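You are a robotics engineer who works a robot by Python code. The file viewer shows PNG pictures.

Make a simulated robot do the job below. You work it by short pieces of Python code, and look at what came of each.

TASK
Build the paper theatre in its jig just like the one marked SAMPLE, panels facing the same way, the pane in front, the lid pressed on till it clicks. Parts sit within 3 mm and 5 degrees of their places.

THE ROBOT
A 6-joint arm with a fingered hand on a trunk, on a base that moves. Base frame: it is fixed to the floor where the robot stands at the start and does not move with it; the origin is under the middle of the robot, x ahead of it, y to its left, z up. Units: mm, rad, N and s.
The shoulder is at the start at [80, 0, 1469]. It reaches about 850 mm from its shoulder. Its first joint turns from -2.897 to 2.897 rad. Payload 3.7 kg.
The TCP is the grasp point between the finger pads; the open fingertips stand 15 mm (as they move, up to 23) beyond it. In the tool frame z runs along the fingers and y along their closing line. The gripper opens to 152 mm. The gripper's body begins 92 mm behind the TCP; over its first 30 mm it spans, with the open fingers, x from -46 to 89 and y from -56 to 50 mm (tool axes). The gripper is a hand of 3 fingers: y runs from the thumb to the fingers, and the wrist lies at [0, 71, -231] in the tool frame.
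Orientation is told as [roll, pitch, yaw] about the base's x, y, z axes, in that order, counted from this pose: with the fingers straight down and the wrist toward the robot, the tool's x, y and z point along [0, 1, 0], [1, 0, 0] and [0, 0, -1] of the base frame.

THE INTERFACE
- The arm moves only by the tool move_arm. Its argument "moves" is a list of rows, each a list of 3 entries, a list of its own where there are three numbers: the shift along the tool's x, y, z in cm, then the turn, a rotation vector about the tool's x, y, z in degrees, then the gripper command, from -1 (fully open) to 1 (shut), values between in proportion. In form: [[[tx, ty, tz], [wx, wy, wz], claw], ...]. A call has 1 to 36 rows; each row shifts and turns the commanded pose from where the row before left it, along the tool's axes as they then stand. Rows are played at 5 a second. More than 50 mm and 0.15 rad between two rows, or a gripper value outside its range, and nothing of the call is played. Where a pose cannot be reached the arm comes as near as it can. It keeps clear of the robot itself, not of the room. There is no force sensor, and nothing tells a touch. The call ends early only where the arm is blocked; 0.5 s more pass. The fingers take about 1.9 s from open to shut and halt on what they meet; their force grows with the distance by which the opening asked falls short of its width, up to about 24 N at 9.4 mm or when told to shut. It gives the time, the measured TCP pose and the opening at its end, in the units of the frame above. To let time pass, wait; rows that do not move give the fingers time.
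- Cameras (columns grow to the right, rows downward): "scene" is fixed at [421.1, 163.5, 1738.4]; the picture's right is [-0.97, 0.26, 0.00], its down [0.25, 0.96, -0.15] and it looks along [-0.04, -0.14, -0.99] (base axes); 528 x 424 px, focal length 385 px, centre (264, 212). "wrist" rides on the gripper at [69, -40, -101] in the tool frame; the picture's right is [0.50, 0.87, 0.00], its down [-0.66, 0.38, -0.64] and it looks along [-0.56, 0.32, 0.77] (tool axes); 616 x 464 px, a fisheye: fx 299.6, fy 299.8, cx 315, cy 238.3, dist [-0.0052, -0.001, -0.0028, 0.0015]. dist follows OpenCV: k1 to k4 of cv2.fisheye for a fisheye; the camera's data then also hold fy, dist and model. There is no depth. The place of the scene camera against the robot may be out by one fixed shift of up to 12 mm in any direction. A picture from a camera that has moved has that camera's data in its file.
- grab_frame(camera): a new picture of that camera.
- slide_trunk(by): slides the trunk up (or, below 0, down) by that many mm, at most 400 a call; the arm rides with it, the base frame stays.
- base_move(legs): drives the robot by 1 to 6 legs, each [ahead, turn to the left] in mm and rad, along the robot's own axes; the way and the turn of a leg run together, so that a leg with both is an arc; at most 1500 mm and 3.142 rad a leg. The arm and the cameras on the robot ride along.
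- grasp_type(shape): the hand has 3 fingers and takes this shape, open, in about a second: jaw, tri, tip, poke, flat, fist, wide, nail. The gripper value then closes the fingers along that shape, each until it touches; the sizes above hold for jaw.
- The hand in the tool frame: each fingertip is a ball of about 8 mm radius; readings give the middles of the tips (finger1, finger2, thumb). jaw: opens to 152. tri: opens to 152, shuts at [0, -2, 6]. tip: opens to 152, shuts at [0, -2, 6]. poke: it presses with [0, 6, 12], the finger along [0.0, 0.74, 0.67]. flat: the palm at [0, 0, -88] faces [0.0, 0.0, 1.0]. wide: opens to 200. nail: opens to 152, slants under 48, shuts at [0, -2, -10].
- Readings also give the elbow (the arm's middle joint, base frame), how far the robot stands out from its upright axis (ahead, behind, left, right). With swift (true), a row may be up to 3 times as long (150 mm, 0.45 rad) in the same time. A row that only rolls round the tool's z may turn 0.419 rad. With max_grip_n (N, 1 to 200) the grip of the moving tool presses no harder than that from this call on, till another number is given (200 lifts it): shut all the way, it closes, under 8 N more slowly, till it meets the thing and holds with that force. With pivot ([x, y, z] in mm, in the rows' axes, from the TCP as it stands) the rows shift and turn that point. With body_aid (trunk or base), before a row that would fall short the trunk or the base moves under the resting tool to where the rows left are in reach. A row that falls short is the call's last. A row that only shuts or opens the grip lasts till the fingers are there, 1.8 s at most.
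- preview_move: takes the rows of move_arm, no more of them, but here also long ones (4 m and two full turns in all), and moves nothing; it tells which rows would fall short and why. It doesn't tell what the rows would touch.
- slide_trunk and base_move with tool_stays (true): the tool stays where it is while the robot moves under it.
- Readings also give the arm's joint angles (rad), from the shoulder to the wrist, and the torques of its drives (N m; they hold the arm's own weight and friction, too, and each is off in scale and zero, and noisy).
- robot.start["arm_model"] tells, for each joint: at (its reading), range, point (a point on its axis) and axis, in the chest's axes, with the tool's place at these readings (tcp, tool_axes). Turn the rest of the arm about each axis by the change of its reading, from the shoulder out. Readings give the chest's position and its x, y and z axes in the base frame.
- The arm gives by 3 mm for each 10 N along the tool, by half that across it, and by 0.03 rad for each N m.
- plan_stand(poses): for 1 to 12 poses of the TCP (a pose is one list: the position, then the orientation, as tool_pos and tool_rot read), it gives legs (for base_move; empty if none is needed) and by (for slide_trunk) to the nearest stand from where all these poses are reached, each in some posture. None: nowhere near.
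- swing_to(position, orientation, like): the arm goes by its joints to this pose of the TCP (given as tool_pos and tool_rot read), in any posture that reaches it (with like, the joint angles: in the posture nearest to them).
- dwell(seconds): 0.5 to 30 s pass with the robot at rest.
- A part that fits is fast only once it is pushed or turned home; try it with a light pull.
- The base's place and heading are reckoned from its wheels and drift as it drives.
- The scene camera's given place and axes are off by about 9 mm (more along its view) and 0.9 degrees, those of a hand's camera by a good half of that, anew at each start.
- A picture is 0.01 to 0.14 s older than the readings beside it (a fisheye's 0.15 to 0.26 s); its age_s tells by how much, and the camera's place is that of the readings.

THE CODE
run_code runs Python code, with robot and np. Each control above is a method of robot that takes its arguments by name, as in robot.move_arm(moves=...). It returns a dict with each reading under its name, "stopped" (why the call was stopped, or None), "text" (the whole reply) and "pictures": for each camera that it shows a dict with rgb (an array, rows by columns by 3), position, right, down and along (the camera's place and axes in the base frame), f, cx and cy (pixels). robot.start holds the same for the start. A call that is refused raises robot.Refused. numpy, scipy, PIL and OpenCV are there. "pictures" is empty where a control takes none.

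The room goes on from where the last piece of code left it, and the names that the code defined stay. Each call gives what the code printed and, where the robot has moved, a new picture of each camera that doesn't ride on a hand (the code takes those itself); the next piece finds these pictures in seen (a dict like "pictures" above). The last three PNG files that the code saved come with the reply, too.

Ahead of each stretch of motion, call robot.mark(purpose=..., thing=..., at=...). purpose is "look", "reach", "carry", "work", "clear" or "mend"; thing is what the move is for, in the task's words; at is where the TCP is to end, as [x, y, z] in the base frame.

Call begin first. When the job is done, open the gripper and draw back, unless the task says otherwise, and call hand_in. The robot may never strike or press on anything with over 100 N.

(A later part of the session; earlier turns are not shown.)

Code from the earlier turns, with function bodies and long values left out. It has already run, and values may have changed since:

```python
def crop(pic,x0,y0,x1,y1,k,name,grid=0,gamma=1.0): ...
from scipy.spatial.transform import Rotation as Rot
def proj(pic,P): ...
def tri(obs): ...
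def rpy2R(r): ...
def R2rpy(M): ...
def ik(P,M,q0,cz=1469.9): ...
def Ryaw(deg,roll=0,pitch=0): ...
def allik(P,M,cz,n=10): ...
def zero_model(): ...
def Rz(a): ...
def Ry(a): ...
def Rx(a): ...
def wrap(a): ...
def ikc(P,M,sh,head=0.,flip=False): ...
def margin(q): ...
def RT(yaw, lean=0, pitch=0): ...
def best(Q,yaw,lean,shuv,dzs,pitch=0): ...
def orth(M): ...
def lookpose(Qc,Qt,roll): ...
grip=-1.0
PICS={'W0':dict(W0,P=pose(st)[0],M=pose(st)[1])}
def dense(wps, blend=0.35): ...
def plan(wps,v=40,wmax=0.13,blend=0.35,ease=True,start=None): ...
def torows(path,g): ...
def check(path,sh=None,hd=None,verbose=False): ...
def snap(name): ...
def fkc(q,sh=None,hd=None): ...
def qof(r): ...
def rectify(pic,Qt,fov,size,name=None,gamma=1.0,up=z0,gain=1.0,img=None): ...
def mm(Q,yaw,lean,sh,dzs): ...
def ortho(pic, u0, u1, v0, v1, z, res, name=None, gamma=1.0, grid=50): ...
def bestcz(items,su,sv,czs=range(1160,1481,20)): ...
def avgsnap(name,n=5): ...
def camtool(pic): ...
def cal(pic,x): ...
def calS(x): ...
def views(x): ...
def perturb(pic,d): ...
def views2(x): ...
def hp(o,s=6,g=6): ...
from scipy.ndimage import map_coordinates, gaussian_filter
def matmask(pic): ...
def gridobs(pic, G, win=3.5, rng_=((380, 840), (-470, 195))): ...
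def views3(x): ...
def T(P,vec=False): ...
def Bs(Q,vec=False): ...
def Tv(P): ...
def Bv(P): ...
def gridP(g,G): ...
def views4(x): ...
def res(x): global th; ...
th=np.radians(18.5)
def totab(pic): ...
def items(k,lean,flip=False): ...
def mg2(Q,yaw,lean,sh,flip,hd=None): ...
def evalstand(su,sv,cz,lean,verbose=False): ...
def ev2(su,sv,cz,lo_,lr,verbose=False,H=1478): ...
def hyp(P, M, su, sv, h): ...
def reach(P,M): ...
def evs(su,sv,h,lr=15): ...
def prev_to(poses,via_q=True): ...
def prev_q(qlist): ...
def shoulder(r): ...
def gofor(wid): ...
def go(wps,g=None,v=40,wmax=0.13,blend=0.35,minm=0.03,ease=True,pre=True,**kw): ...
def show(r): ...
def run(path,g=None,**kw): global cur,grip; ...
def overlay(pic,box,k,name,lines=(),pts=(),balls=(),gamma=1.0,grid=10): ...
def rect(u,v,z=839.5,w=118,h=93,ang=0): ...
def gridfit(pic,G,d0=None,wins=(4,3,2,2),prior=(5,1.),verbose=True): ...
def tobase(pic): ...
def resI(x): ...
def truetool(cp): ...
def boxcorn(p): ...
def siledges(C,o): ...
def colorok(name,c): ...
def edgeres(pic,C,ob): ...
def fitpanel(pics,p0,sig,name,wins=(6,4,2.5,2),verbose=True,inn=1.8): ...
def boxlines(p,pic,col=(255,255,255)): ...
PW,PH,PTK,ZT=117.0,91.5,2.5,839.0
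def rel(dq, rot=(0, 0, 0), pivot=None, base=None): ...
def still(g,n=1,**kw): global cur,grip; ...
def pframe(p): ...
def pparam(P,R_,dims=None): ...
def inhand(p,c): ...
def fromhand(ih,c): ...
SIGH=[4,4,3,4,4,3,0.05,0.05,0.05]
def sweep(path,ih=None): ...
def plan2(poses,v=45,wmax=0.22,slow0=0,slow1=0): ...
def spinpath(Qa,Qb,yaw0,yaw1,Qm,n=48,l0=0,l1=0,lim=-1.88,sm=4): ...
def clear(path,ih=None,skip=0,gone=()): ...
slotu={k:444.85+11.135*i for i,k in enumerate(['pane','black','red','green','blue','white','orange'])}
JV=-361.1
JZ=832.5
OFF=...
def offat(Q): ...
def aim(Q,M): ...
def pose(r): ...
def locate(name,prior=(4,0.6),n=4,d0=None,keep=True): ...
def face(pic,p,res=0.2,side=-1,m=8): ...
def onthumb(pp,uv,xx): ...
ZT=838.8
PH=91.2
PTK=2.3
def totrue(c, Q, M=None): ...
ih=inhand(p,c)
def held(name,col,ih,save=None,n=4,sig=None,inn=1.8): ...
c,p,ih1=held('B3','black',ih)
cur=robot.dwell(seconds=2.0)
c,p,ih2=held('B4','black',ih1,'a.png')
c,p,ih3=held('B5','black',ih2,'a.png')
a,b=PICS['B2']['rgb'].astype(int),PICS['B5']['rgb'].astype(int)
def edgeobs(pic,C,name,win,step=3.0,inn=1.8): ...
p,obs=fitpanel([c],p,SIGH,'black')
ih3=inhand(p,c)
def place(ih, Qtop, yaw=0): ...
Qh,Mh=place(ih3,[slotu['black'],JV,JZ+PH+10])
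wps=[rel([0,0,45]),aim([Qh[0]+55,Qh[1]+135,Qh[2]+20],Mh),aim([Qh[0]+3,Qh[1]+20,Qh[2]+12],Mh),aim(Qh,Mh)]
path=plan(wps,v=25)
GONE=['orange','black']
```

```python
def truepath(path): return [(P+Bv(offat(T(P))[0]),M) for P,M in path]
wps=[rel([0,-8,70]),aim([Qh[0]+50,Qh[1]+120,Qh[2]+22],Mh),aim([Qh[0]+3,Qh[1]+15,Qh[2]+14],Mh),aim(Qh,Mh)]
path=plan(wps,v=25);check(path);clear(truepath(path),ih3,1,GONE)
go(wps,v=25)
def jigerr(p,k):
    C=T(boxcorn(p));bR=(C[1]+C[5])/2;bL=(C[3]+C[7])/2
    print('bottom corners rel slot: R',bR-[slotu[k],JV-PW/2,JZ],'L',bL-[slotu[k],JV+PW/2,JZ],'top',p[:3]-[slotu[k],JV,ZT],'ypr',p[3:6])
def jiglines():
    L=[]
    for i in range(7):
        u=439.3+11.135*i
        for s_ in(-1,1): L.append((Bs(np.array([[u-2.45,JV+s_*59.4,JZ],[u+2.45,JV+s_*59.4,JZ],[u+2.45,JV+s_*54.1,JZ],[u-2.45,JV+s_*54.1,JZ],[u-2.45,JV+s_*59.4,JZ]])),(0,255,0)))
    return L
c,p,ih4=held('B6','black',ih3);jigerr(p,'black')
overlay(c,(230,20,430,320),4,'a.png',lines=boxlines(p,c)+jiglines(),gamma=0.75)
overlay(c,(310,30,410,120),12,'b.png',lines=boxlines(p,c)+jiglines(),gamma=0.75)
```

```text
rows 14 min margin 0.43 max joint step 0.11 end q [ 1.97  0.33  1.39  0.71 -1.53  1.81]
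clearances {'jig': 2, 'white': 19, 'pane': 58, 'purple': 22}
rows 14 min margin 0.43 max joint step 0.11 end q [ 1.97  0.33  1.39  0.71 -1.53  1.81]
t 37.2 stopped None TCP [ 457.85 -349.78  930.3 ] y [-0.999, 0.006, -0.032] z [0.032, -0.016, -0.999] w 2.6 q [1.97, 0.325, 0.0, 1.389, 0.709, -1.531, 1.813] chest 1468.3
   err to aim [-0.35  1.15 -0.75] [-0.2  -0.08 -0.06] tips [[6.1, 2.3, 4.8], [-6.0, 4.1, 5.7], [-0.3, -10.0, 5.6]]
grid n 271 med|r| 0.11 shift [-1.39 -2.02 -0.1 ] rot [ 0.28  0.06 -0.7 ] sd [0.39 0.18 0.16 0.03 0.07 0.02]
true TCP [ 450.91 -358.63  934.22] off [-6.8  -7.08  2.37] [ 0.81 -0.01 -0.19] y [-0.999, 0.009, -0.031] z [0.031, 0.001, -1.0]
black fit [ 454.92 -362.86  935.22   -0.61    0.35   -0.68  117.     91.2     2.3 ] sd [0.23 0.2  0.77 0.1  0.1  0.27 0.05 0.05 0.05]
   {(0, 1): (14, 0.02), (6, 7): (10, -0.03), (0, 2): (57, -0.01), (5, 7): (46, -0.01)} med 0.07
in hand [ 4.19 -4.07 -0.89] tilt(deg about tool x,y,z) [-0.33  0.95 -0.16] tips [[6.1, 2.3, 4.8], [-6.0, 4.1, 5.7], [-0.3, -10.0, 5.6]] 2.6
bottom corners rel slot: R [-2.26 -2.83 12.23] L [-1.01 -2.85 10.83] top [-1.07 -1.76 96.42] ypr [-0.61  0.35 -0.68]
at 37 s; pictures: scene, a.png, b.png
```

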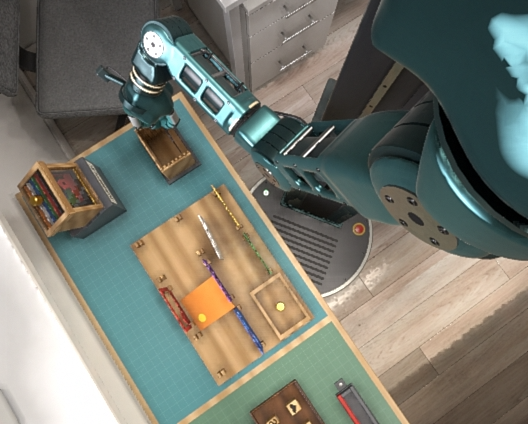

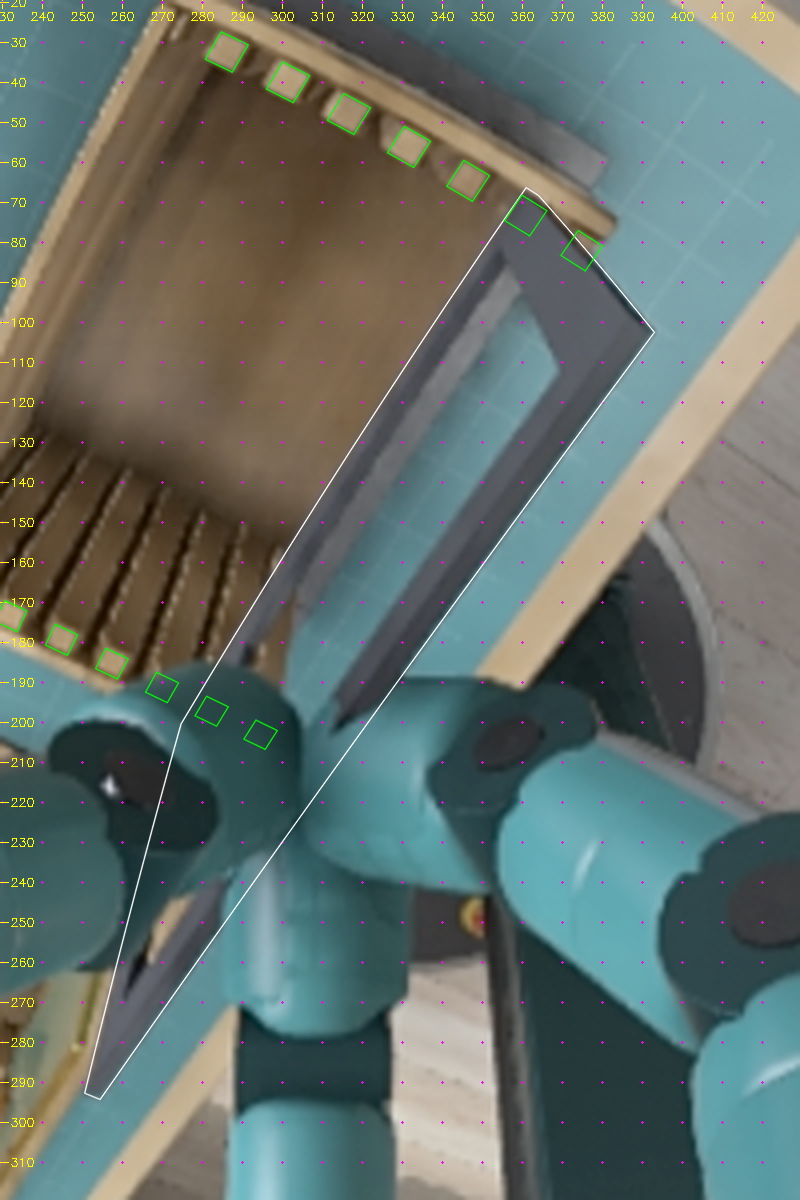

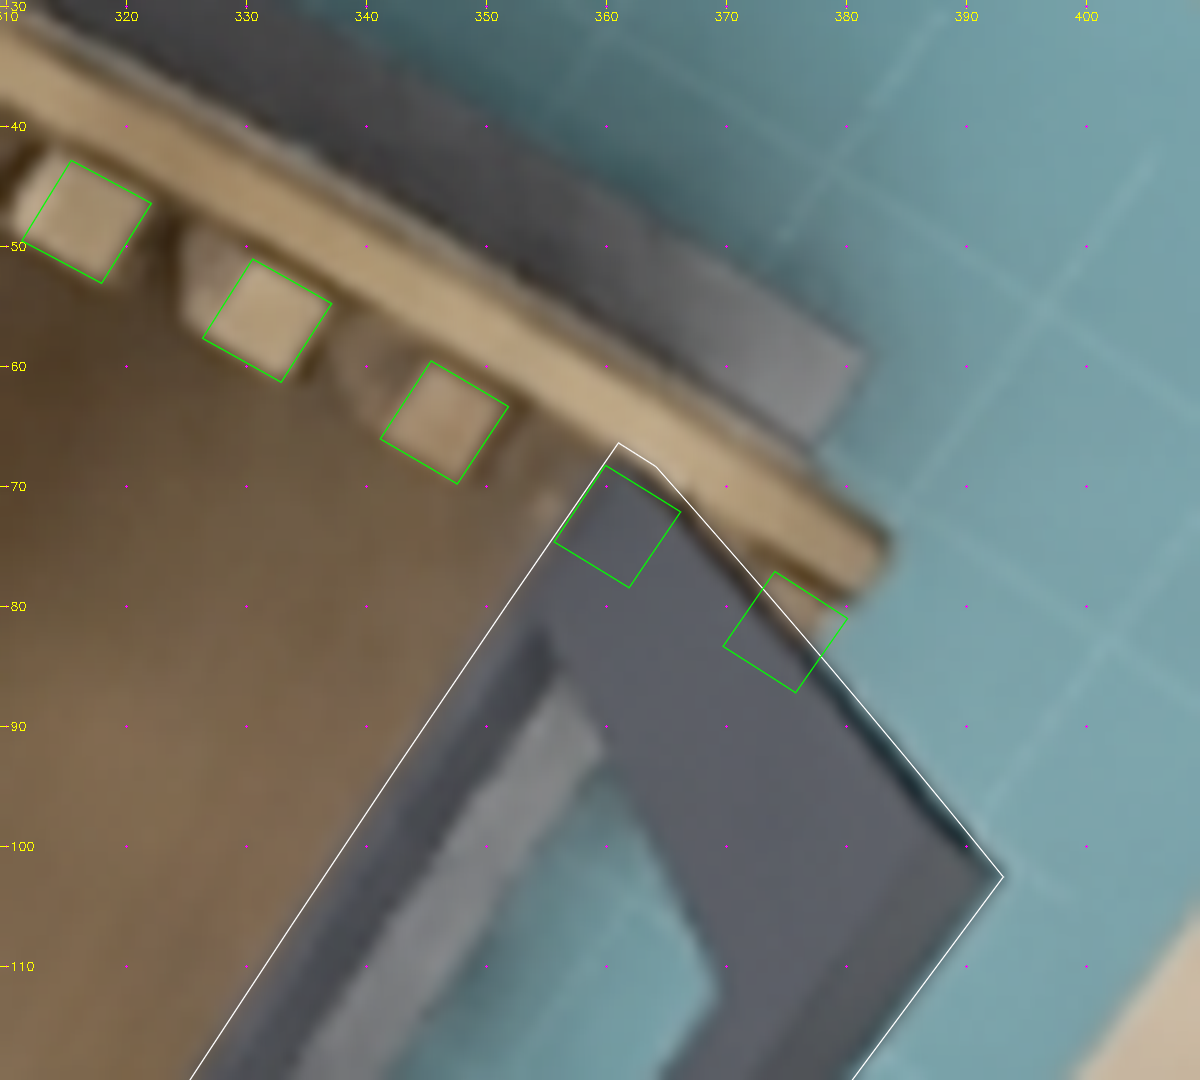

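```python
def fixto(c,p,Qtop,gain=(1,1,0.7)):
    # pose command that takes the held panel (fit p in view c) to upright with its top centre at Qtop; the foot is placed exactly
    P,R_=pframe(p);ypr=p[3:6].copy();base=0 if abs(ypr[0])<90 else 180*np.sign(ypr[0]);ypr[0]-=base
    q=np.r_[0,0,0,ypr*(1-np.array(gain))];q[3]+=base;R2=pframe(q)[1]
    foot=Bs(np.array(Qtop)-[0,0,PH]);P2=foot+R2@[0,0,PH];D=R2@R_.T
    Pt,Mt=truetool(c);Pr,Mr=pose(cur)
    return Pr+(P2+D@(Pt-P))-Pt,D@Mr
go([fixto(c,p,[slotu['black'],JV,JZ+PH+3])],v=6)
c,p,ih4=held('B7','black',ih4);jigerr(p,'black')
overlay(c,(310,30,410,120),12,'b.png',lines=boxlines(p,c)+jiglines(),gamma=0.75)
```

```text
rows 2 min margin 0.47 max joint step 0.02 end q [ 1.97  0.33  1.35  0.72 -1.52  1.79]
t 38.1 stopped None TCP [ 460.03 -348.3   923.2 ] y [-0.999, -0.005, -0.038] z [0.038, -0.002, -0.999] w 2.8 q [1.972, 0.328, 0.0, 1.351, 0.719, -1.517, 1.791] chest 1468.3
   err to aim [ 1.29  1.19 -0.13] [ 0.13 -0.04  0.03] tips [[6.0, 4.8, 4.7], [-6.0, 4.1, 5.7], [-0.3, -10.0, 5.6]]
grid n 259 med|r| 0.11 shift [-0.92 -0.87 -0.67] rot [-0.16  0.05 -0.26] sd [0.36 0.18 0.15 0.03 0.07 0.02]
true TCP [ 451.84 -357.15  925.17] off [-7.39 -7.95  1.5 ] [ 0.62  0.02 -0.35] y [-0.999, 0.002, -0.037] z [0.037, 0.009, -0.999]
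black fit [ 455.5  -361.42  925.18   -0.33   -0.39    0.5   117.     91.2     2.3 ] sd [0.25 0.23 0.87 0.11 0.11 0.29 0.05 0.05 0.05]
   {(0, 1): (14, 0.08), (6, 7): (10, 0.05), (0, 2): (58, -0.01), (5, 7): (45, -0.02)} med 0.11
in hand [ 4.26 -3.66  0.09] tilt(deg about tool x,y,z) [ 0.4  -0.73  0.19] tips [[6.0, 4.8, 4.7], [-6.0, 4.1, 5.7], [-0.3, -10.0, 5.6]] 2.8
bottom corners rel slot: R [-0.21  0.48  0.97] L [0.47 0.48 2.  ] top [-0.49 -0.32 86.38] ypr [-0.33 -0.39  0.5 ]
at 38 s; pictures: scene, b.png
```

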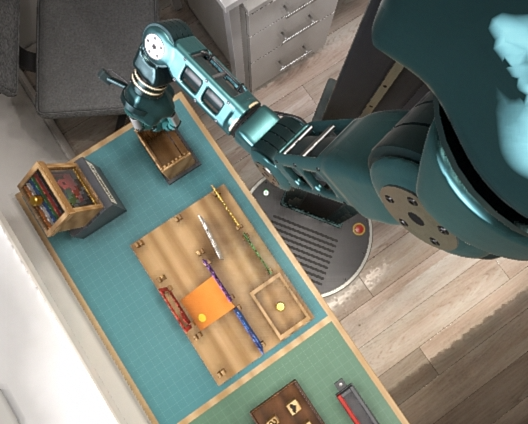

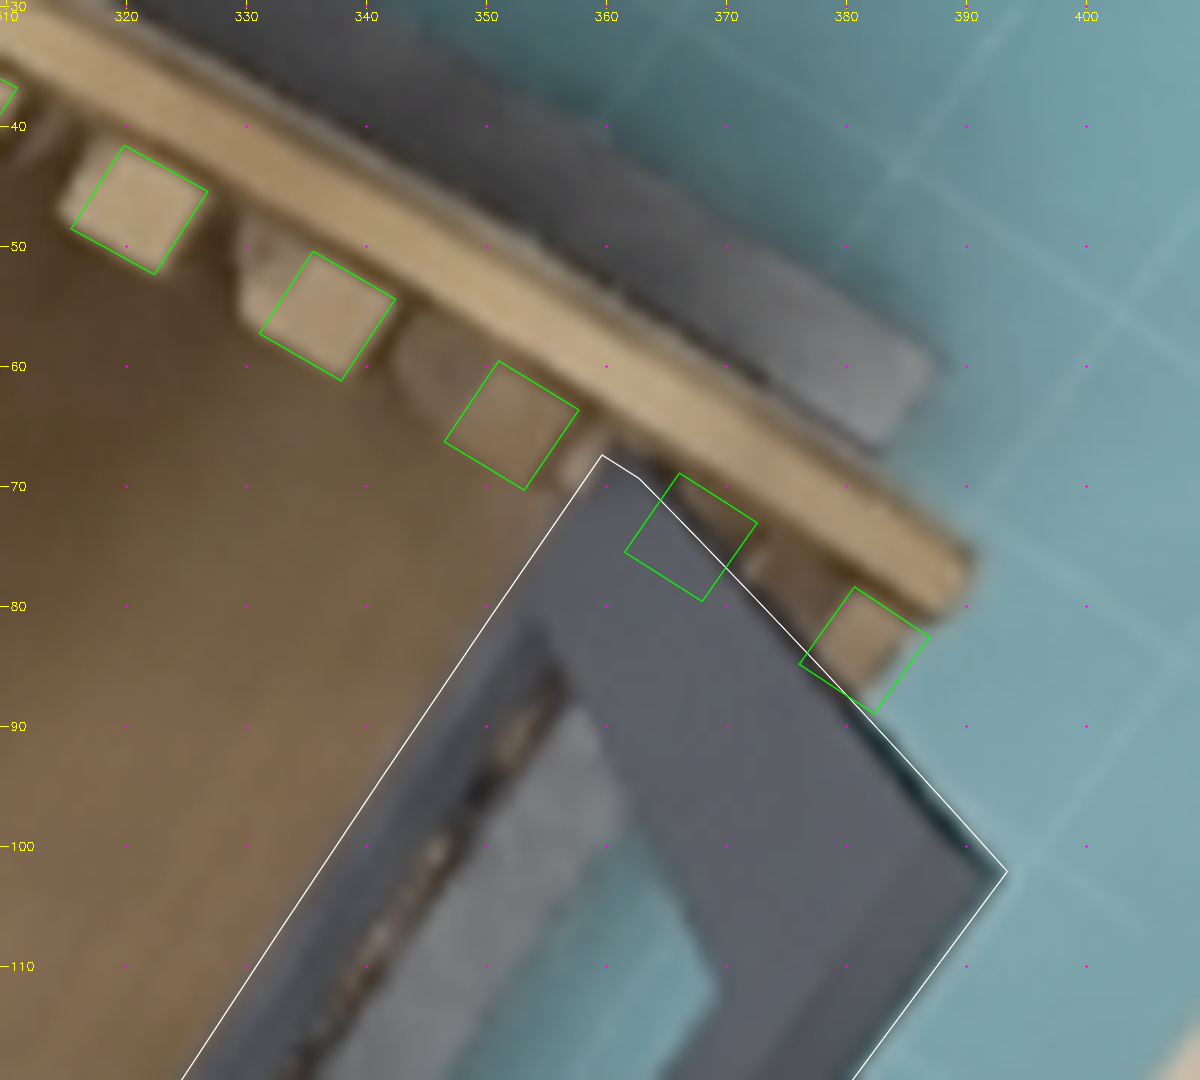

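```python
go([rel([0,0,-28])],v=8)
c,p,ih5=held('B8','black',ih4);jigerr(p,'black')
overlay(c,(230,20,430,320),4,'a.png',lines=boxlines(p,c)+jiglines(),gamma=0.75)
```

```text
rows 5 min margin 0.49 max joint step 0.03 end q [ 1.97  0.34  1.23  0.73 -1.44  1.72]
t 39.6 stopped None TCP [ 460.63 -349.03  894.1 ] y [-0.999, -0.005, -0.038] z [0.038, -0.004, -0.999] w 2.7 q [1.97, 0.337, 0.0, 1.229, 0.728, -1.431, 1.716] chest 1468.3
   err to aim [ 1.4   0.17 -1.57] [-0.16 -0.02  0.02] tips [[6.0, 4.8, 4.7], [-6.0, 4.1, 5.7], [-0.3, -10.0, 5.6]]
grid n 244 med|r| 0.11 shift [-0.41 -1.73 -0.08] rot [-0.09  0.01 -0.1 ] sd [0.34 0.16 0.12 0.03 0.07 0.02]
true TCP [ 452.03 -357.91  896.97] off [-7.23 -9.14  1.69] [ 0.58  0.01 -0.25] y [-0.999, 0.001, -0.038] z [0.038, 0.009, -0.999]
black fit [ 455.53 -362.13  896.29   -0.58   -0.14    0.92  117.     91.2     2.3 ] sd [0.3  0.25 1.   0.12 0.12 0.32 0.05 0.05 0.05]
   {(0, 1): (14, 0.06), (6, 7): (10, 0.04), (0, 2): (58, -0.0), (5, 7): (43, -0.01)} med 0.14
in hand [ 4.22 -3.47  0.78] tilt(deg about tool x,y,z) [-0.3  -0.42  0.32] tips [[6.0, 4.8, 4.7], [-6.0, 4.1, 5.7], [-0.3, -10.0, 5.6]] 2.7
bottom corners rel slot: R [ -0.82   0.45 -28.34] L [  0.37   0.43 -26.46] top [-0.46 -1.03 57.49] ypr [-0.58 -0.14  0.92]
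at 40 s; pictures: scene, a.png
```

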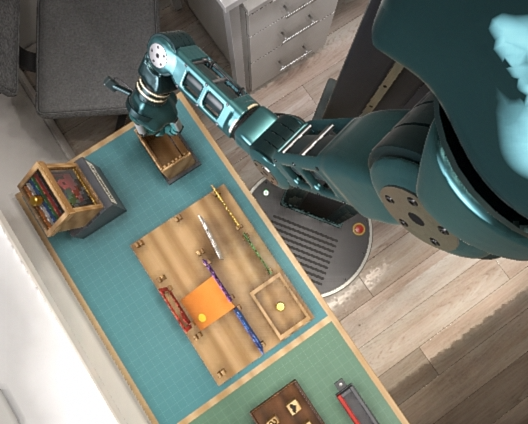

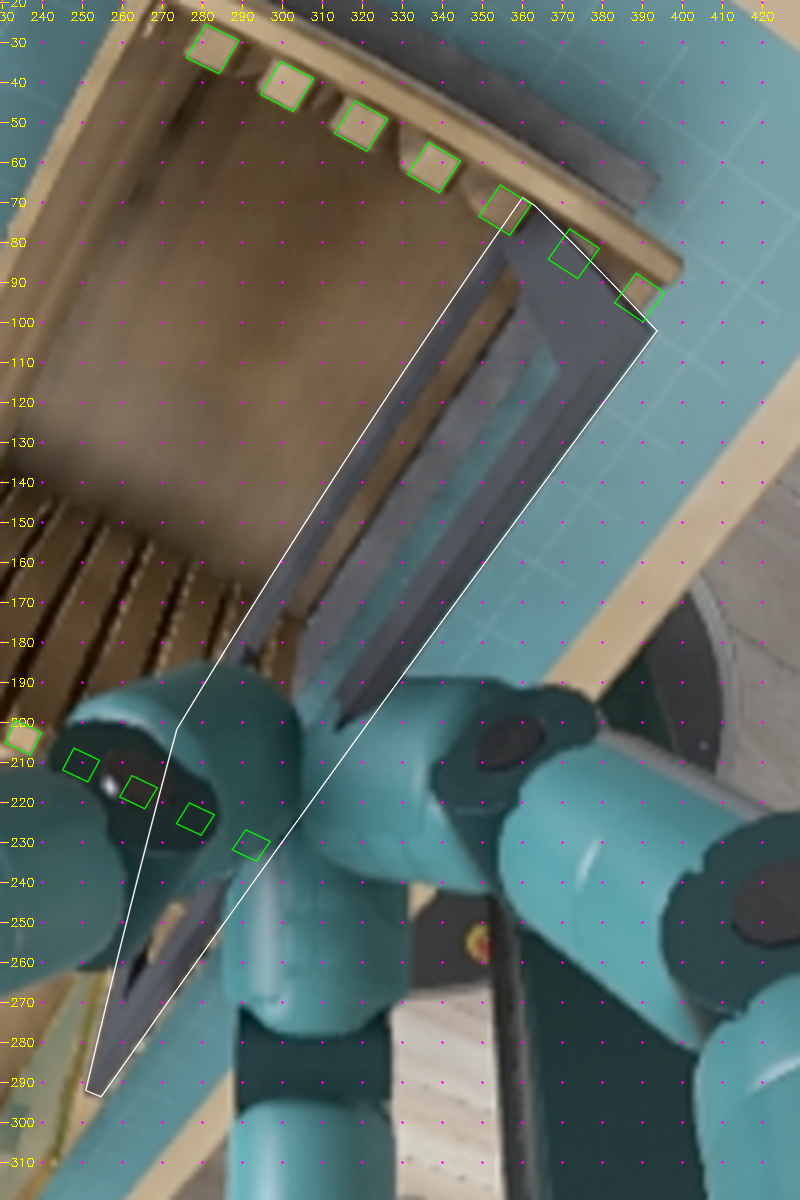

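```python
go([rel([0,1.3,-53.5])],v=14)
c,p,ih5=held('B9','black',ih5);jigerr(p,'black')
robot.mark(purpose='clear',thing='the black panel',at=rel([0,0,30])[0].tolist())
still(gofor(26))
c=locate('B10');p,obs=fitpanel([c],[slotu['black'],JV,840,0,0,0,PW,PH,PTK],[2,2,4,1,1,0.2,.05,.05,.05],'black')
overlay(c,(230,20,480,320),4,'a.png',lines=boxlines(p,c)+jiglines(),gamma=0.75)
```

```text
rows 5 min margin 0.50 max joint step 0.08 end q [ 1.97  0.39  0.95  0.76 -1.26  1.55]
t 41.1 stopped None TCP [ 458.45 -347.98  843.3 ] y [-0.999, -0.005, -0.038] z [0.038, -0.002, -0.999] w 2.9 q [1.974, 0.382, 0.0, 0.951, 0.763, -1.264, 1.552] chest 1468.3
   err to aim [-0.81 -0.51  1.52] [-0.07  0.02  0.08] tips [[6.6, 2.7, 5.2], [-6.0, 4.1, 5.7], [-0.3, -10.0, 5.6]]
grid n 187 med|r| 0.09 shift [ 0.39 -0.06 -2.04] rot [-0.05  0.16 -0.04] sd [0.27 0.13 0.1  0.04 0.07 0.02]
true TCP [ 451.7  -356.13  843.72] off [-6.61 -7.95 -0.28] [ 0.57  0.15 -0.19] y [-0.999, 0.0, -0.039] z [0.039, 0.009, -0.999]
black fit [ 455.26 -359.47  843.46   -0.37    0.04   -0.14  117.     91.2     2.3 ] sd [0.44 0.3  1.42 0.32 0.17 1.09 0.05 0.05 0.05]
   {(0, 1): (4, 0.01), (6, 7): (9, 0.06), (0, 2): (55, -0.01), (5, 7): (40, 0.01)} med 0.13
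in hand [ 3.34 -3.55  0.36] tilt(deg about tool x,y,z) [-0.21  1.06 -0.23] tips [[6.6, 2.7, 5.2], [-6.0, 4.1, 5.7], [-0.3, -10.0, 5.6]] 2.9
bottom corners rel slot: R [ -1.17   1.41 -80.1 ] L [ -0.41   1.4  -80.39] top [-0.72  1.63  4.66] ypr [-0.37  0.04 -0.14]
t 42.3 stopped None TCP [ 458.58 -347.92  843.  ] y [-0.999, -0.005, -0.038] z [0.038, -0.004, -0.999] w 27.6 q [1.974, 0.382, 0.0, 0.951, 0.763, -1.262, 1.552] chest 1468.3
   tips [[17.8, 9.4, 5.6], [-18.6, 10.8, 6.5], [0.1, -22.1, 5.8]]
grid n 183 med|r| 0.09 shift [-0.55 -0.51 -0.79] rot [-0.02  0.03 -0.03] sd [0.26 0.13 0.1  0.03 0.06 0.02]
true TCP [ 451.17 -356.49  842.85] off [-7.2  -8.47 -0.83] [ 0.55  0.16 -0.21] y [-0.999, 0.001, -0.038] z [0.038, 0.009, -0.999]
black fit [ 455.1  -360.92  838.16   -0.38   -0.07   -0.02  117.     91.2     2.3 ] sd [0.26 0.31 0.9  0.11 0.12 0.2  0.05 0.05 0.05]
   {(0, 1): (3, 0.17), (6, 7): (14, 0.1), (0, 2): (74, -0.0), (5, 7): (33, 0.01)} med 0.33
at 42 s; pictures: scene, a.png
```

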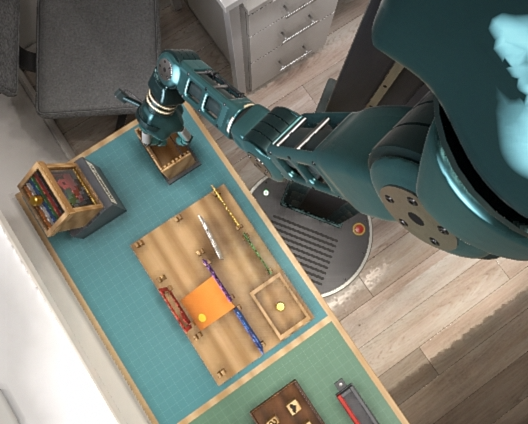

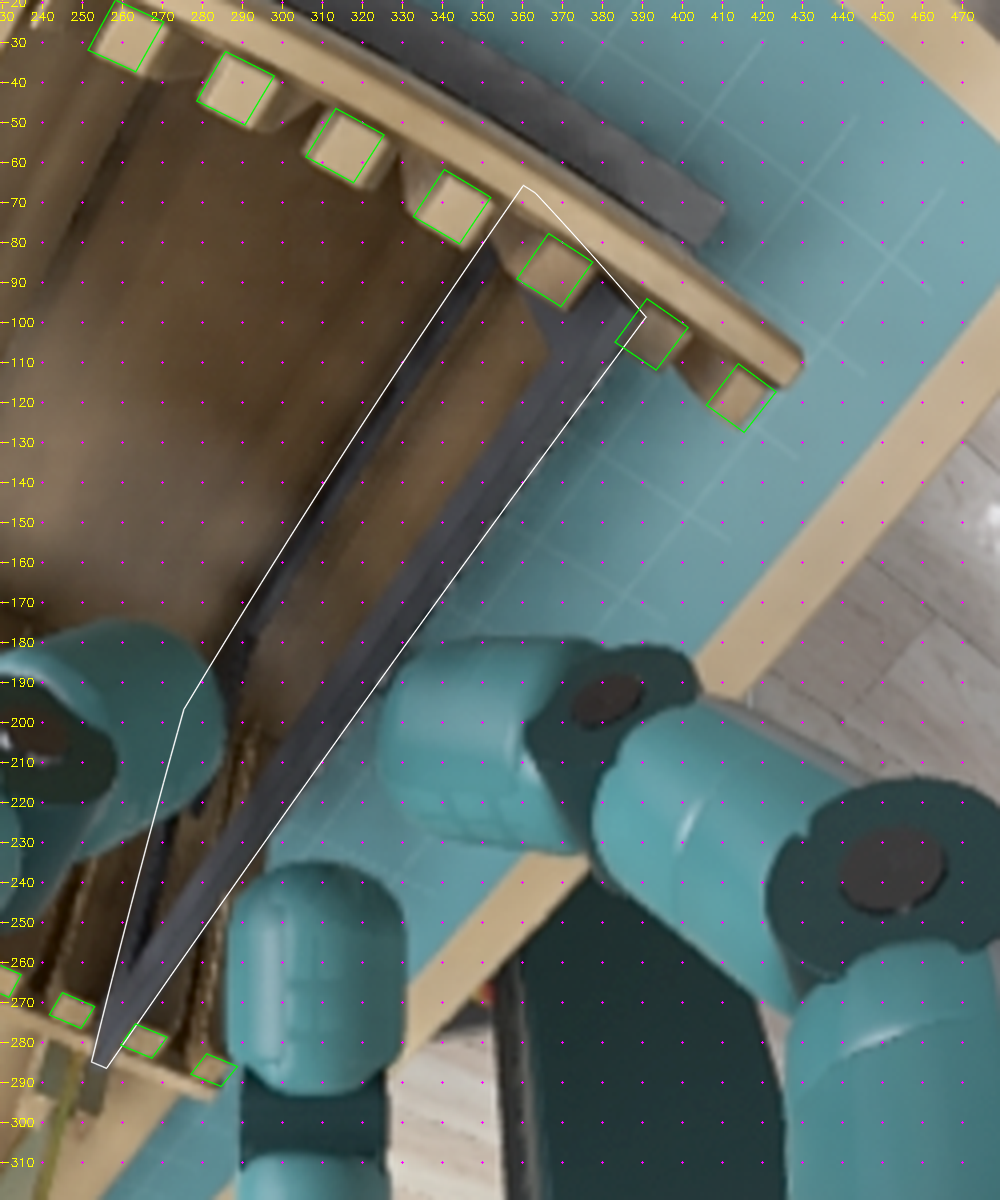

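```python
def graspat(u,v,ang,dz,ztop=None,lean=0,yoff=3.4):
    e=np.array([np.cos(np.radians(ang)),np.sin(np.radians(ang)),0])
    return np.array([u,v,(ztop or ZT)+dz])-yoff*e,Rz(np.radians(ang))@RT(180,lean)
Qg,Mg=graspat(509.75,-100.75,-7.0,0.8)
robot.mark(purpose='reach',thing='the white panel',at=aim(Qg,Mg)[0].tolist())
wps=[rel([0,0,45]),aim(Qg+[-8,-50,50],Mg),aim(Qg+[0,0,24],Mg)]
if go(wps,gofor(32),v=35):
    c=locate('W1')
    pw,obs=fitpanel([c],[509.75,-100.75,ZT,-7,0,0,PW,PH,PTK],[3,3,0.3,2,0.5,0.2,.05,.05,.05],'white',wins=(4,3,2))
    overlay(c,(230,20,430,320),4,'a.png',lines=boxlines(pw,c,(255,0,0)),gamma=0.9)
```

```text
rows 10 min margin 0.51 max joint step 0.20 end q [ 1.36 -0.29  1.85  0.46 -1.01  2.36]
t 44.7 stopped None TCP [512.34 -93.49 858.7 ] y [-0.993, 0.12, -0.001] z [-0.001, -0.015, -1.0] w 32.6 q [1.344, -0.291, 0.0, 1.836, 0.452, -0.99, 2.372] chest 1468.3
   err to aim [ 0.93  0.23 -4.12] [-0.3   0.05 -0.2 ] tips [[21.8, 12.3, 5.9], [-20.7, 12.0, 6.1], [0.3, -24.1, 6.1]]
grid n 148 med|r| 0.13 shift [-0.67 -4.22  2.21] rot [-0.02 -0.06  0.03] sd [0.38 0.16 0.13 0.03 0.08 0.02]
true TCP [ 506.76 -104.59  863.64] off [ -5.62 -10.87   2.91] [ 0.54 -0.05 -0.25] y [-0.992, 0.124, 0.0] z [-0.001, -0.003, -1.0]
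white fit [ 509.45 -100.74  838.73   -7.11   -0.12    0.01  117.     91.2     2.29] sd [0.09 0.21 0.28 0.08 0.08 0.18 0.05 0.05 0.05]
   {(0, 1): (12, 0.1), (6, 7): (17, 0.18), (0, 2): (67, 0.0), (5, 7): (45, -0.02)} med 0.08
at 45 s; pictures: scene, a.png
```

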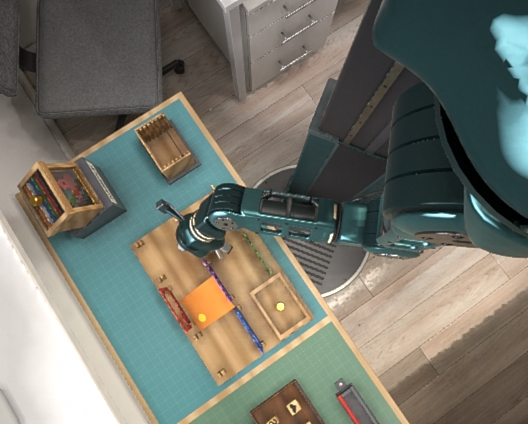

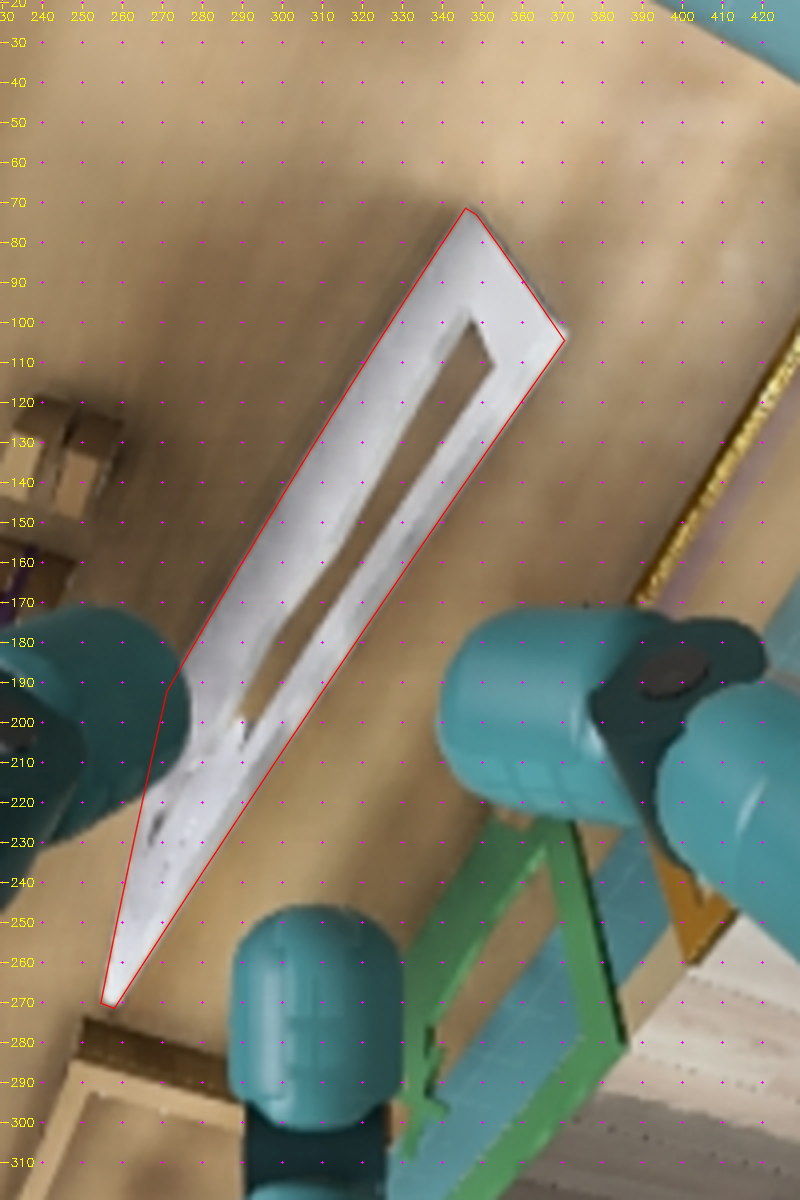

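```python
import time
time.sleep(0.5)
c=locate('W1b',keep=False);print(PICS['W1b']['age_s'],T(camtool(PICS['W1b'])[0]),T(camtool(PICS['W1'])[0]))
```

```text
grid n 148 med|r| 0.13 shift [-0.13 -0.76  0.39] rot [-0.   -0.01  0.01] sd [0.37 0.17 0.13 0.03 0.07 0.02]
true TCP [ 506.75 -104.6   863.64] off [ -5.63 -10.88   2.91] [ 0.54 -0.06 -0.25] y [-0.992, 0.124, 0.0] z [-0.001, -0.003, -1.0]
0.231 [512.38 -93.72 860.73] [512.38 -93.72 860.73]
at 45 s; pictures: none, as the robot has not moved
```

```python
OFF.pop()
cur=robot.dwell(seconds=0.5);show(cur)
c=locate('W1b')
```

```text
t 45.2 stopped None TCP [512.24 -93.77 858.9 ] y [-0.993, 0.119, -0.002] z [0.0, -0.014, -1.0] w 32.6 q [1.349, -0.291, 0.0, 1.836, 0.457, -0.991, 2.368] chest 1468.3
grid n 132 med|r| 0.11 shift [-0.04  1.98 -0.52] rot [ 0.17 -0.11 -0.09] sd [0.35 0.17 0.13 0.03 0.07 0.02]
true TCP [507.18 -99.31 859.98] off [-4.74 -4.27  0.41] [ 0.74 -0.1  -0.37] y [-0.992, 0.125, -0.001] z [0.001, -0.0, -1.0]
at 45 s; pictures: scene
```

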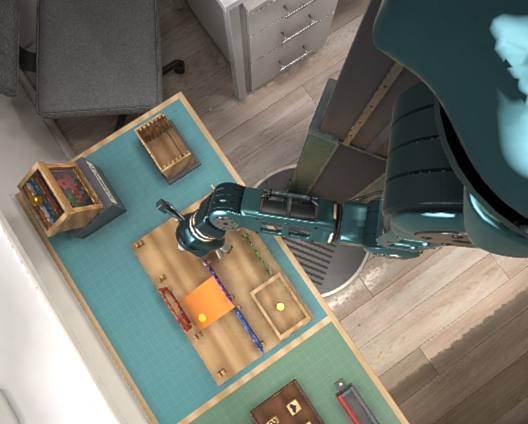

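```python
def run(path,g=None,settle=2,**kw):
    global cur,grip
    if g is None: g=grip
    rows=torows(path,g);rows+=[[[0,0,0],[0,0,0],rows[-1][2]]]*settle
    for i in range(0,len(rows),36):
        cur=robot.move_arm(moves=rows[i:i+36],**kw)
        if cur['stopped']: break
    grip=rows[-1][2];show(cur)
    print('   err to aim',Tv(pose(cur)[0]-path[-1][0]),Tv(np.degrees(Rot.from_matrix(pose(cur)[1]@path[-1][1].T).as_rotvec())),'tips',cur['fingertips'])
    return cur
# keep only offsets measured at rest
OFF[:]=[OFF[0]]+[o for o in OFF[2:] if o[1][2]<0.5]
for o in OFF: print(o)
Qg,Mg=graspat(509.5,-100.75,-7.1,0.6)
go([totrue(c,Qg,Mg)],v=10,settle=0)
still(1.0,3,max_grip_n=12)
c=locate('W2');p,obs=fitpanel([c],pw,SIGH,'white');ih=inhand(p,c);print(ih[0],ih[1].round(3).tolist())
overlay(c,(230,50,420,320),4,'a.png',lines=boxlines(p,c,(255,0,0)))
```

```text
(array([667., 133., 835.]), array([-0.8, -3.8,  0.6]), array([ 0.4 ,  0.  , -0.25]))
(array([ 557.23, -132.8 ,  839.73]), array([-5.2 , -6.96, -0.7 ]), array([ 0.64, -0.04, -0.26]))
(array([ 555.86, -133.66,  850.49]), array([-4.47, -5.79,  0.04]), array([ 0.49, -0.05, -0.34]))
(array([ 556.1 , -133.85,  850.49]), array([-4.71, -5.65,  0.14]), array([ 0.52, -0.02, -0.35]))
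(array([ 458.32, -348.17,  844.  ]), array([-6.61, -7.95, -0.28]), array([ 0.57,  0.15, -0.19]))
(array([ 458.36, -348.02,  843.68]), array([-7.2 , -8.47, -0.83]), array([ 0.55,  0.16, -0.21]))
(array([511.93, -95.04, 859.58]), array([-4.74, -4.27,  0.41]), array([ 0.74, -0.1 , -0.37]))
rows 4 min margin 0.64 max joint step 0.03 end q [ 1.36 -0.28  1.75  0.49 -0.94  2.31]
t 46.3 stopped None TCP [512.43 -95.42 839.3 ] y [-0.993, 0.119, -0.002] z [0.0, -0.014, -1.0] w 32.6 q [1.354, -0.279, 0.0, 1.751, 0.483, -0.929, 2.321] chest 1468.3
   err to aim [1.56 0.64 0.31] [-0.07 -0.12 -0.13] tips [[21.8, 12.3, 5.9], [-20.7, 12.0, 6.1], [0.3, -24.1, 6.1]]
t 48.1 stopped None TCP [512.27 -95.26 839.3 ] y [-0.993, 0.119, -0.002] z [0.0, -0.014, -1.0] w 3.0 q [1.354, -0.279, 0.0, 1.751, 0.483, -0.929, 2.321] chest 1468.3
   tips [[7.0, 3.6, 5.5], [-5.3, 2.6, 5.8], [-0.4, -11.1, 5.8]]
grid n 107 med|r| 0.12 shift [ 0.46 -0.31  0.79] rot [-0.03 -0.03  0.04] sd [0.36 0.18 0.13 0.04 0.08 0.02]
true TCP [ 506.69 -100.38  840.46] off [-4.31 -5.44  0.92] [ 0.63 -0.1  -0.31] y [-0.992, 0.124, -0.002] z [0.002, -0.001, -1.0]
white fit [ 511.36 -101.53  838.12   -7.6     1.05    0.25  117.     91.2     2.29] sd [0.23 0.24 0.76 0.11 0.1  0.29 0.05 0.05 0.05]
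   {(0, 1): (14, 0.02), (6, 7): (10, -0.01), (0, 2): (70, -0.02), (5, 7): (43, 0.01)} med 0.11
[ 0.56 -4.77  2.35] [[0.008, -1.0, 0.005], [-1.0, -0.008, -0.02], [0.02, -0.005, -1.0]]
at 48 s; pictures: scene, a.png
```

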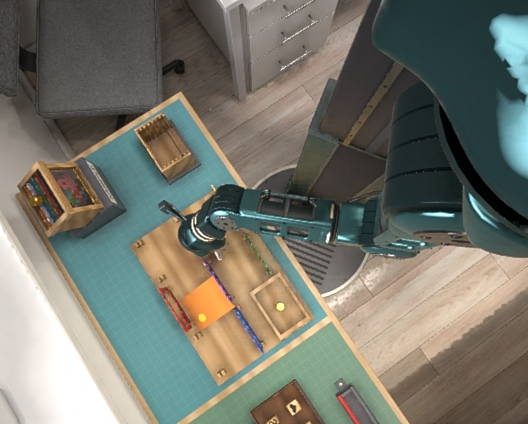

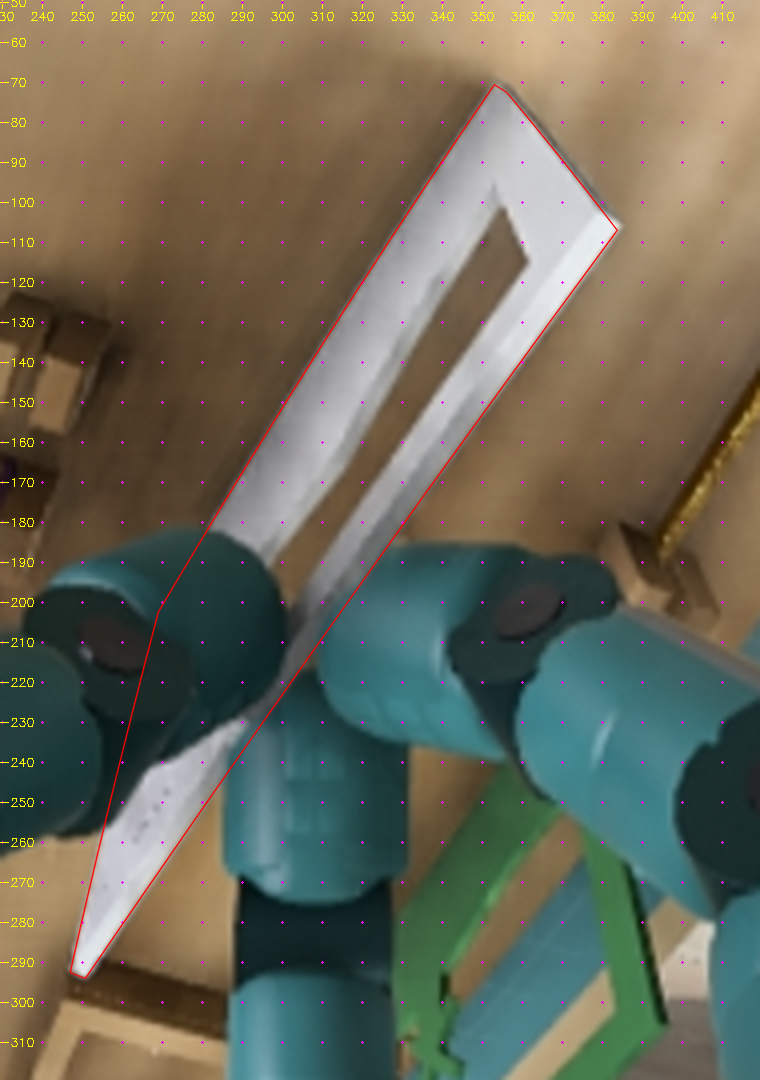

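```python
cur=robot.dwell(seconds=0.7)
c,p,ih1=held('W3','white',ih)
im=[PICS[k]['rgb'][160:290,230:390] for k in ('O2','B4','W2','W3')]
crop(np.vstack([np.hstack(im[:2]),np.hstack(im[2:])]),0,0,320,260,4,'a.png',0,0.7)
```

```text
grid n 109 med|r| 0.13 shift [-0.1   0.01 -0.27] rot [-0.03 -0.03  0.02] sd [0.36 0.18 0.13 0.04 0.08 0.02]
true TCP [ 506.51 -100.43  840.06] off [-4.48 -5.4   0.43] [ 0.61 -0.12 -0.3 ] y [-0.992, 0.124, -0.003] z [0.003, -0.001, -1.0]
white fit [ 510.47 -101.39  839.02   -8.75    2.63    1.03  117.     91.2     2.3 ] sd [0.25 0.23 0.79 0.11 0.1  0.28 0.05 0.05 0.05]
   {(0, 1): (14, -0.01), (6, 7): (9, -0.06), (0, 2): (56, -0.04), (5, 7): (42, -0.01)} med 0.09
in hand [ 0.45 -4.04  1.05] tilt(deg about tool x,y,z) [-1.6  -0.83  1.18] tips [[6.8, 3.5, 5.0], [-5.3, 2.6, 5.8], [0.3, -9.9, 6.4]] 3.0
at 49 s; pictures: scene, a.png
```

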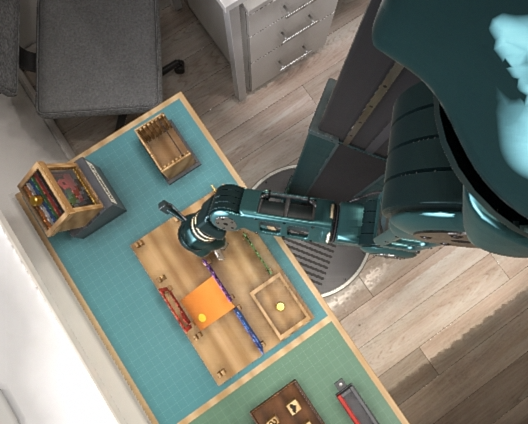

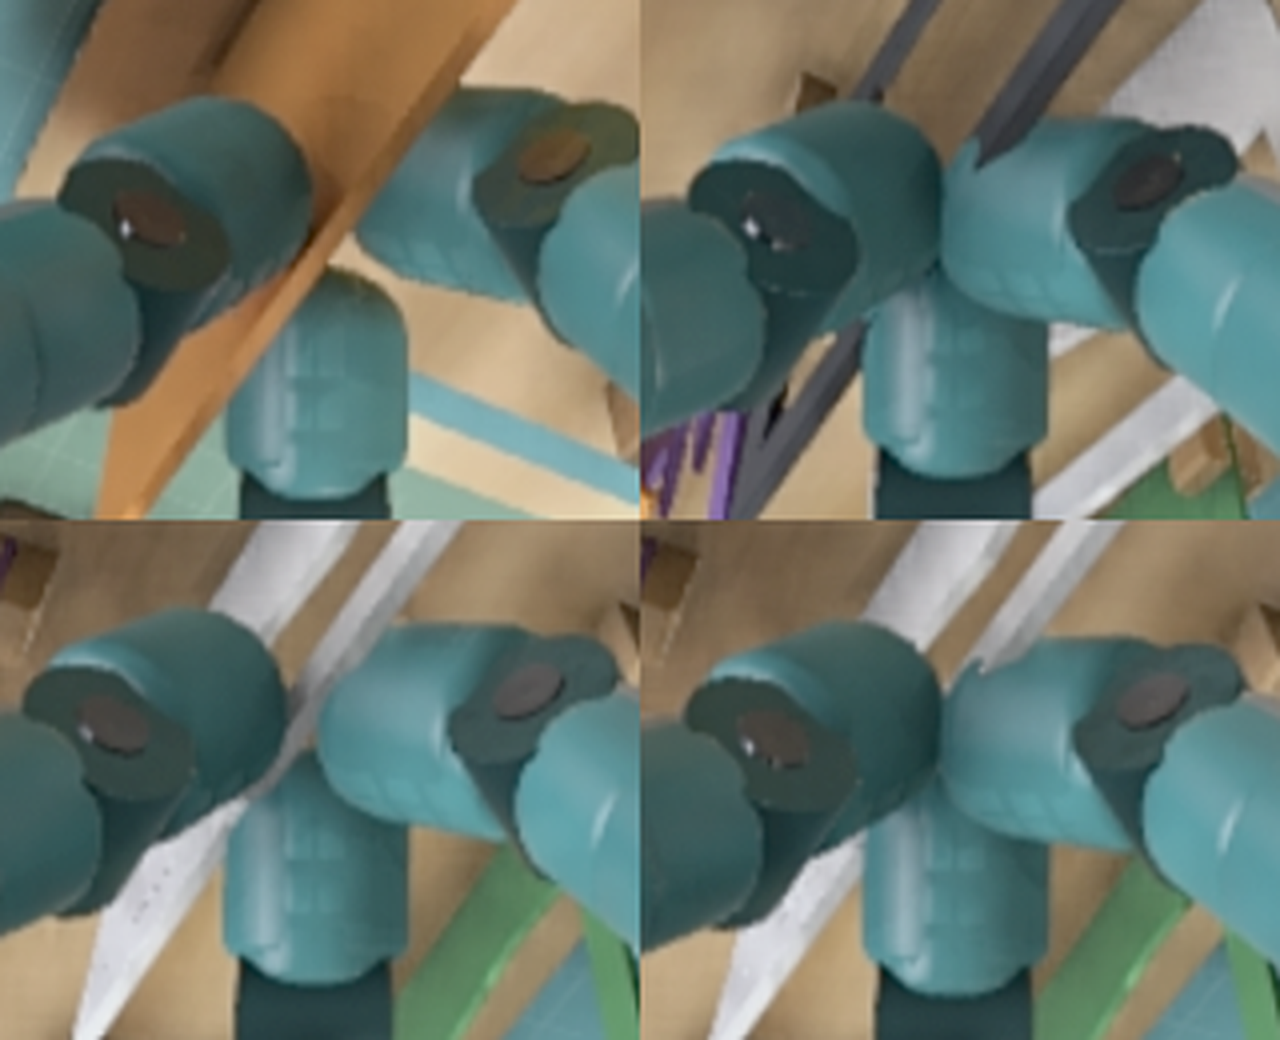

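```python
GONE=['orange','black','white']
Qh,Mh=place(ih1,[slotu['white'],JV,JZ+PH+9]);print(Qh)
robot.mark(purpose='carry',thing='the white panel to the sixth slot of the jig',at=aim(Qh-[0,0,82],Mh)[0].tolist())
wps=[rel([0,0,55]),aim([Qh[0]+3,Qh[1]+165,Qh[2]+20],Mh),aim([Qh[0],Qh[1]+15,Qh[2]+14],Mh),aim(Qh,Mh)]
path=plan(wps,v=25);clear(truepath(path),ih1,0,GONE)
go(wps,v=25)
c,p,ih2=held('W4','white',ih1);jigerr(p,'white')
overlay(c,(230,20,430,320),4,'a.png',lines=boxlines(p,c,(255,0,0))+jiglines())
```

```text
[ 496.42 -360.75  933.55]
clearances {'jig': 1, 'green': 56, 'pane': 48, 'purple': 32}
rows 15 min margin 0.46 max joint step 0.12 end q [ 1.88  0.37  1.33  0.71 -1.47  1.83]
t 52.4 stopped None TCP [ 504.86 -352.08  931.6 ] y [-0.998, -0.038, -0.048] z [0.049, -0.029, -0.998] w 3.0 q [1.871, 0.363, 0.0, 1.326, 0.712, -1.459, 1.829] chest 1468.3
   err to aim [ 2.35  1.35 -2.25] [-0.06  0.06  0.26] tips [[6.5, 2.8, 4.8], [-6.0, 2.1, 5.2], [0.3, -9.9, 6.4]]
grid n 315 med|r| 0.09 shift [ 0.52 -1.6   0.28] rot [ 0.24  0.46 -0.02] sd [0.36 0.16 0.14 0.03 0.07 0.01]
true TCP [ 497.74 -361.96  934.06] off [-6.33 -8.4   0.56] [ 0.82  0.54 -0.26] y [-0.999, -0.032, -0.042] z [0.042, -0.014, -0.999]
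white fit [ 502.03 -362.44  933.78    0.61    0.56    0.65  117.     91.2     2.3 ] sd [0.23 0.22 0.81 0.1  0.1  0.28 0.05 0.05 0.05]
   {(0, 1): (13, -0.02), (6, 7): (10, 0.01), (0, 2): (57, -0.01), (5, 7): (42, 0.01)} med 0.08
in hand [ 0.61 -4.26  0.46] tilt(deg about tool x,y,z) [-0.2  -0.4  -0.43] tips [[6.5, 2.8, 4.8], [-6.0, 2.1, 5.2], [0.3, -9.9, 6.4]] 3.0
bottom corners rel slot: R [ 1.22 -0.3   9.42] L [-0.01 -0.31 10.76] top [ 1.51 -1.34 94.98] ypr [0.61 0.56 0.65]
at 52 s; pictures: scene, a.png
```

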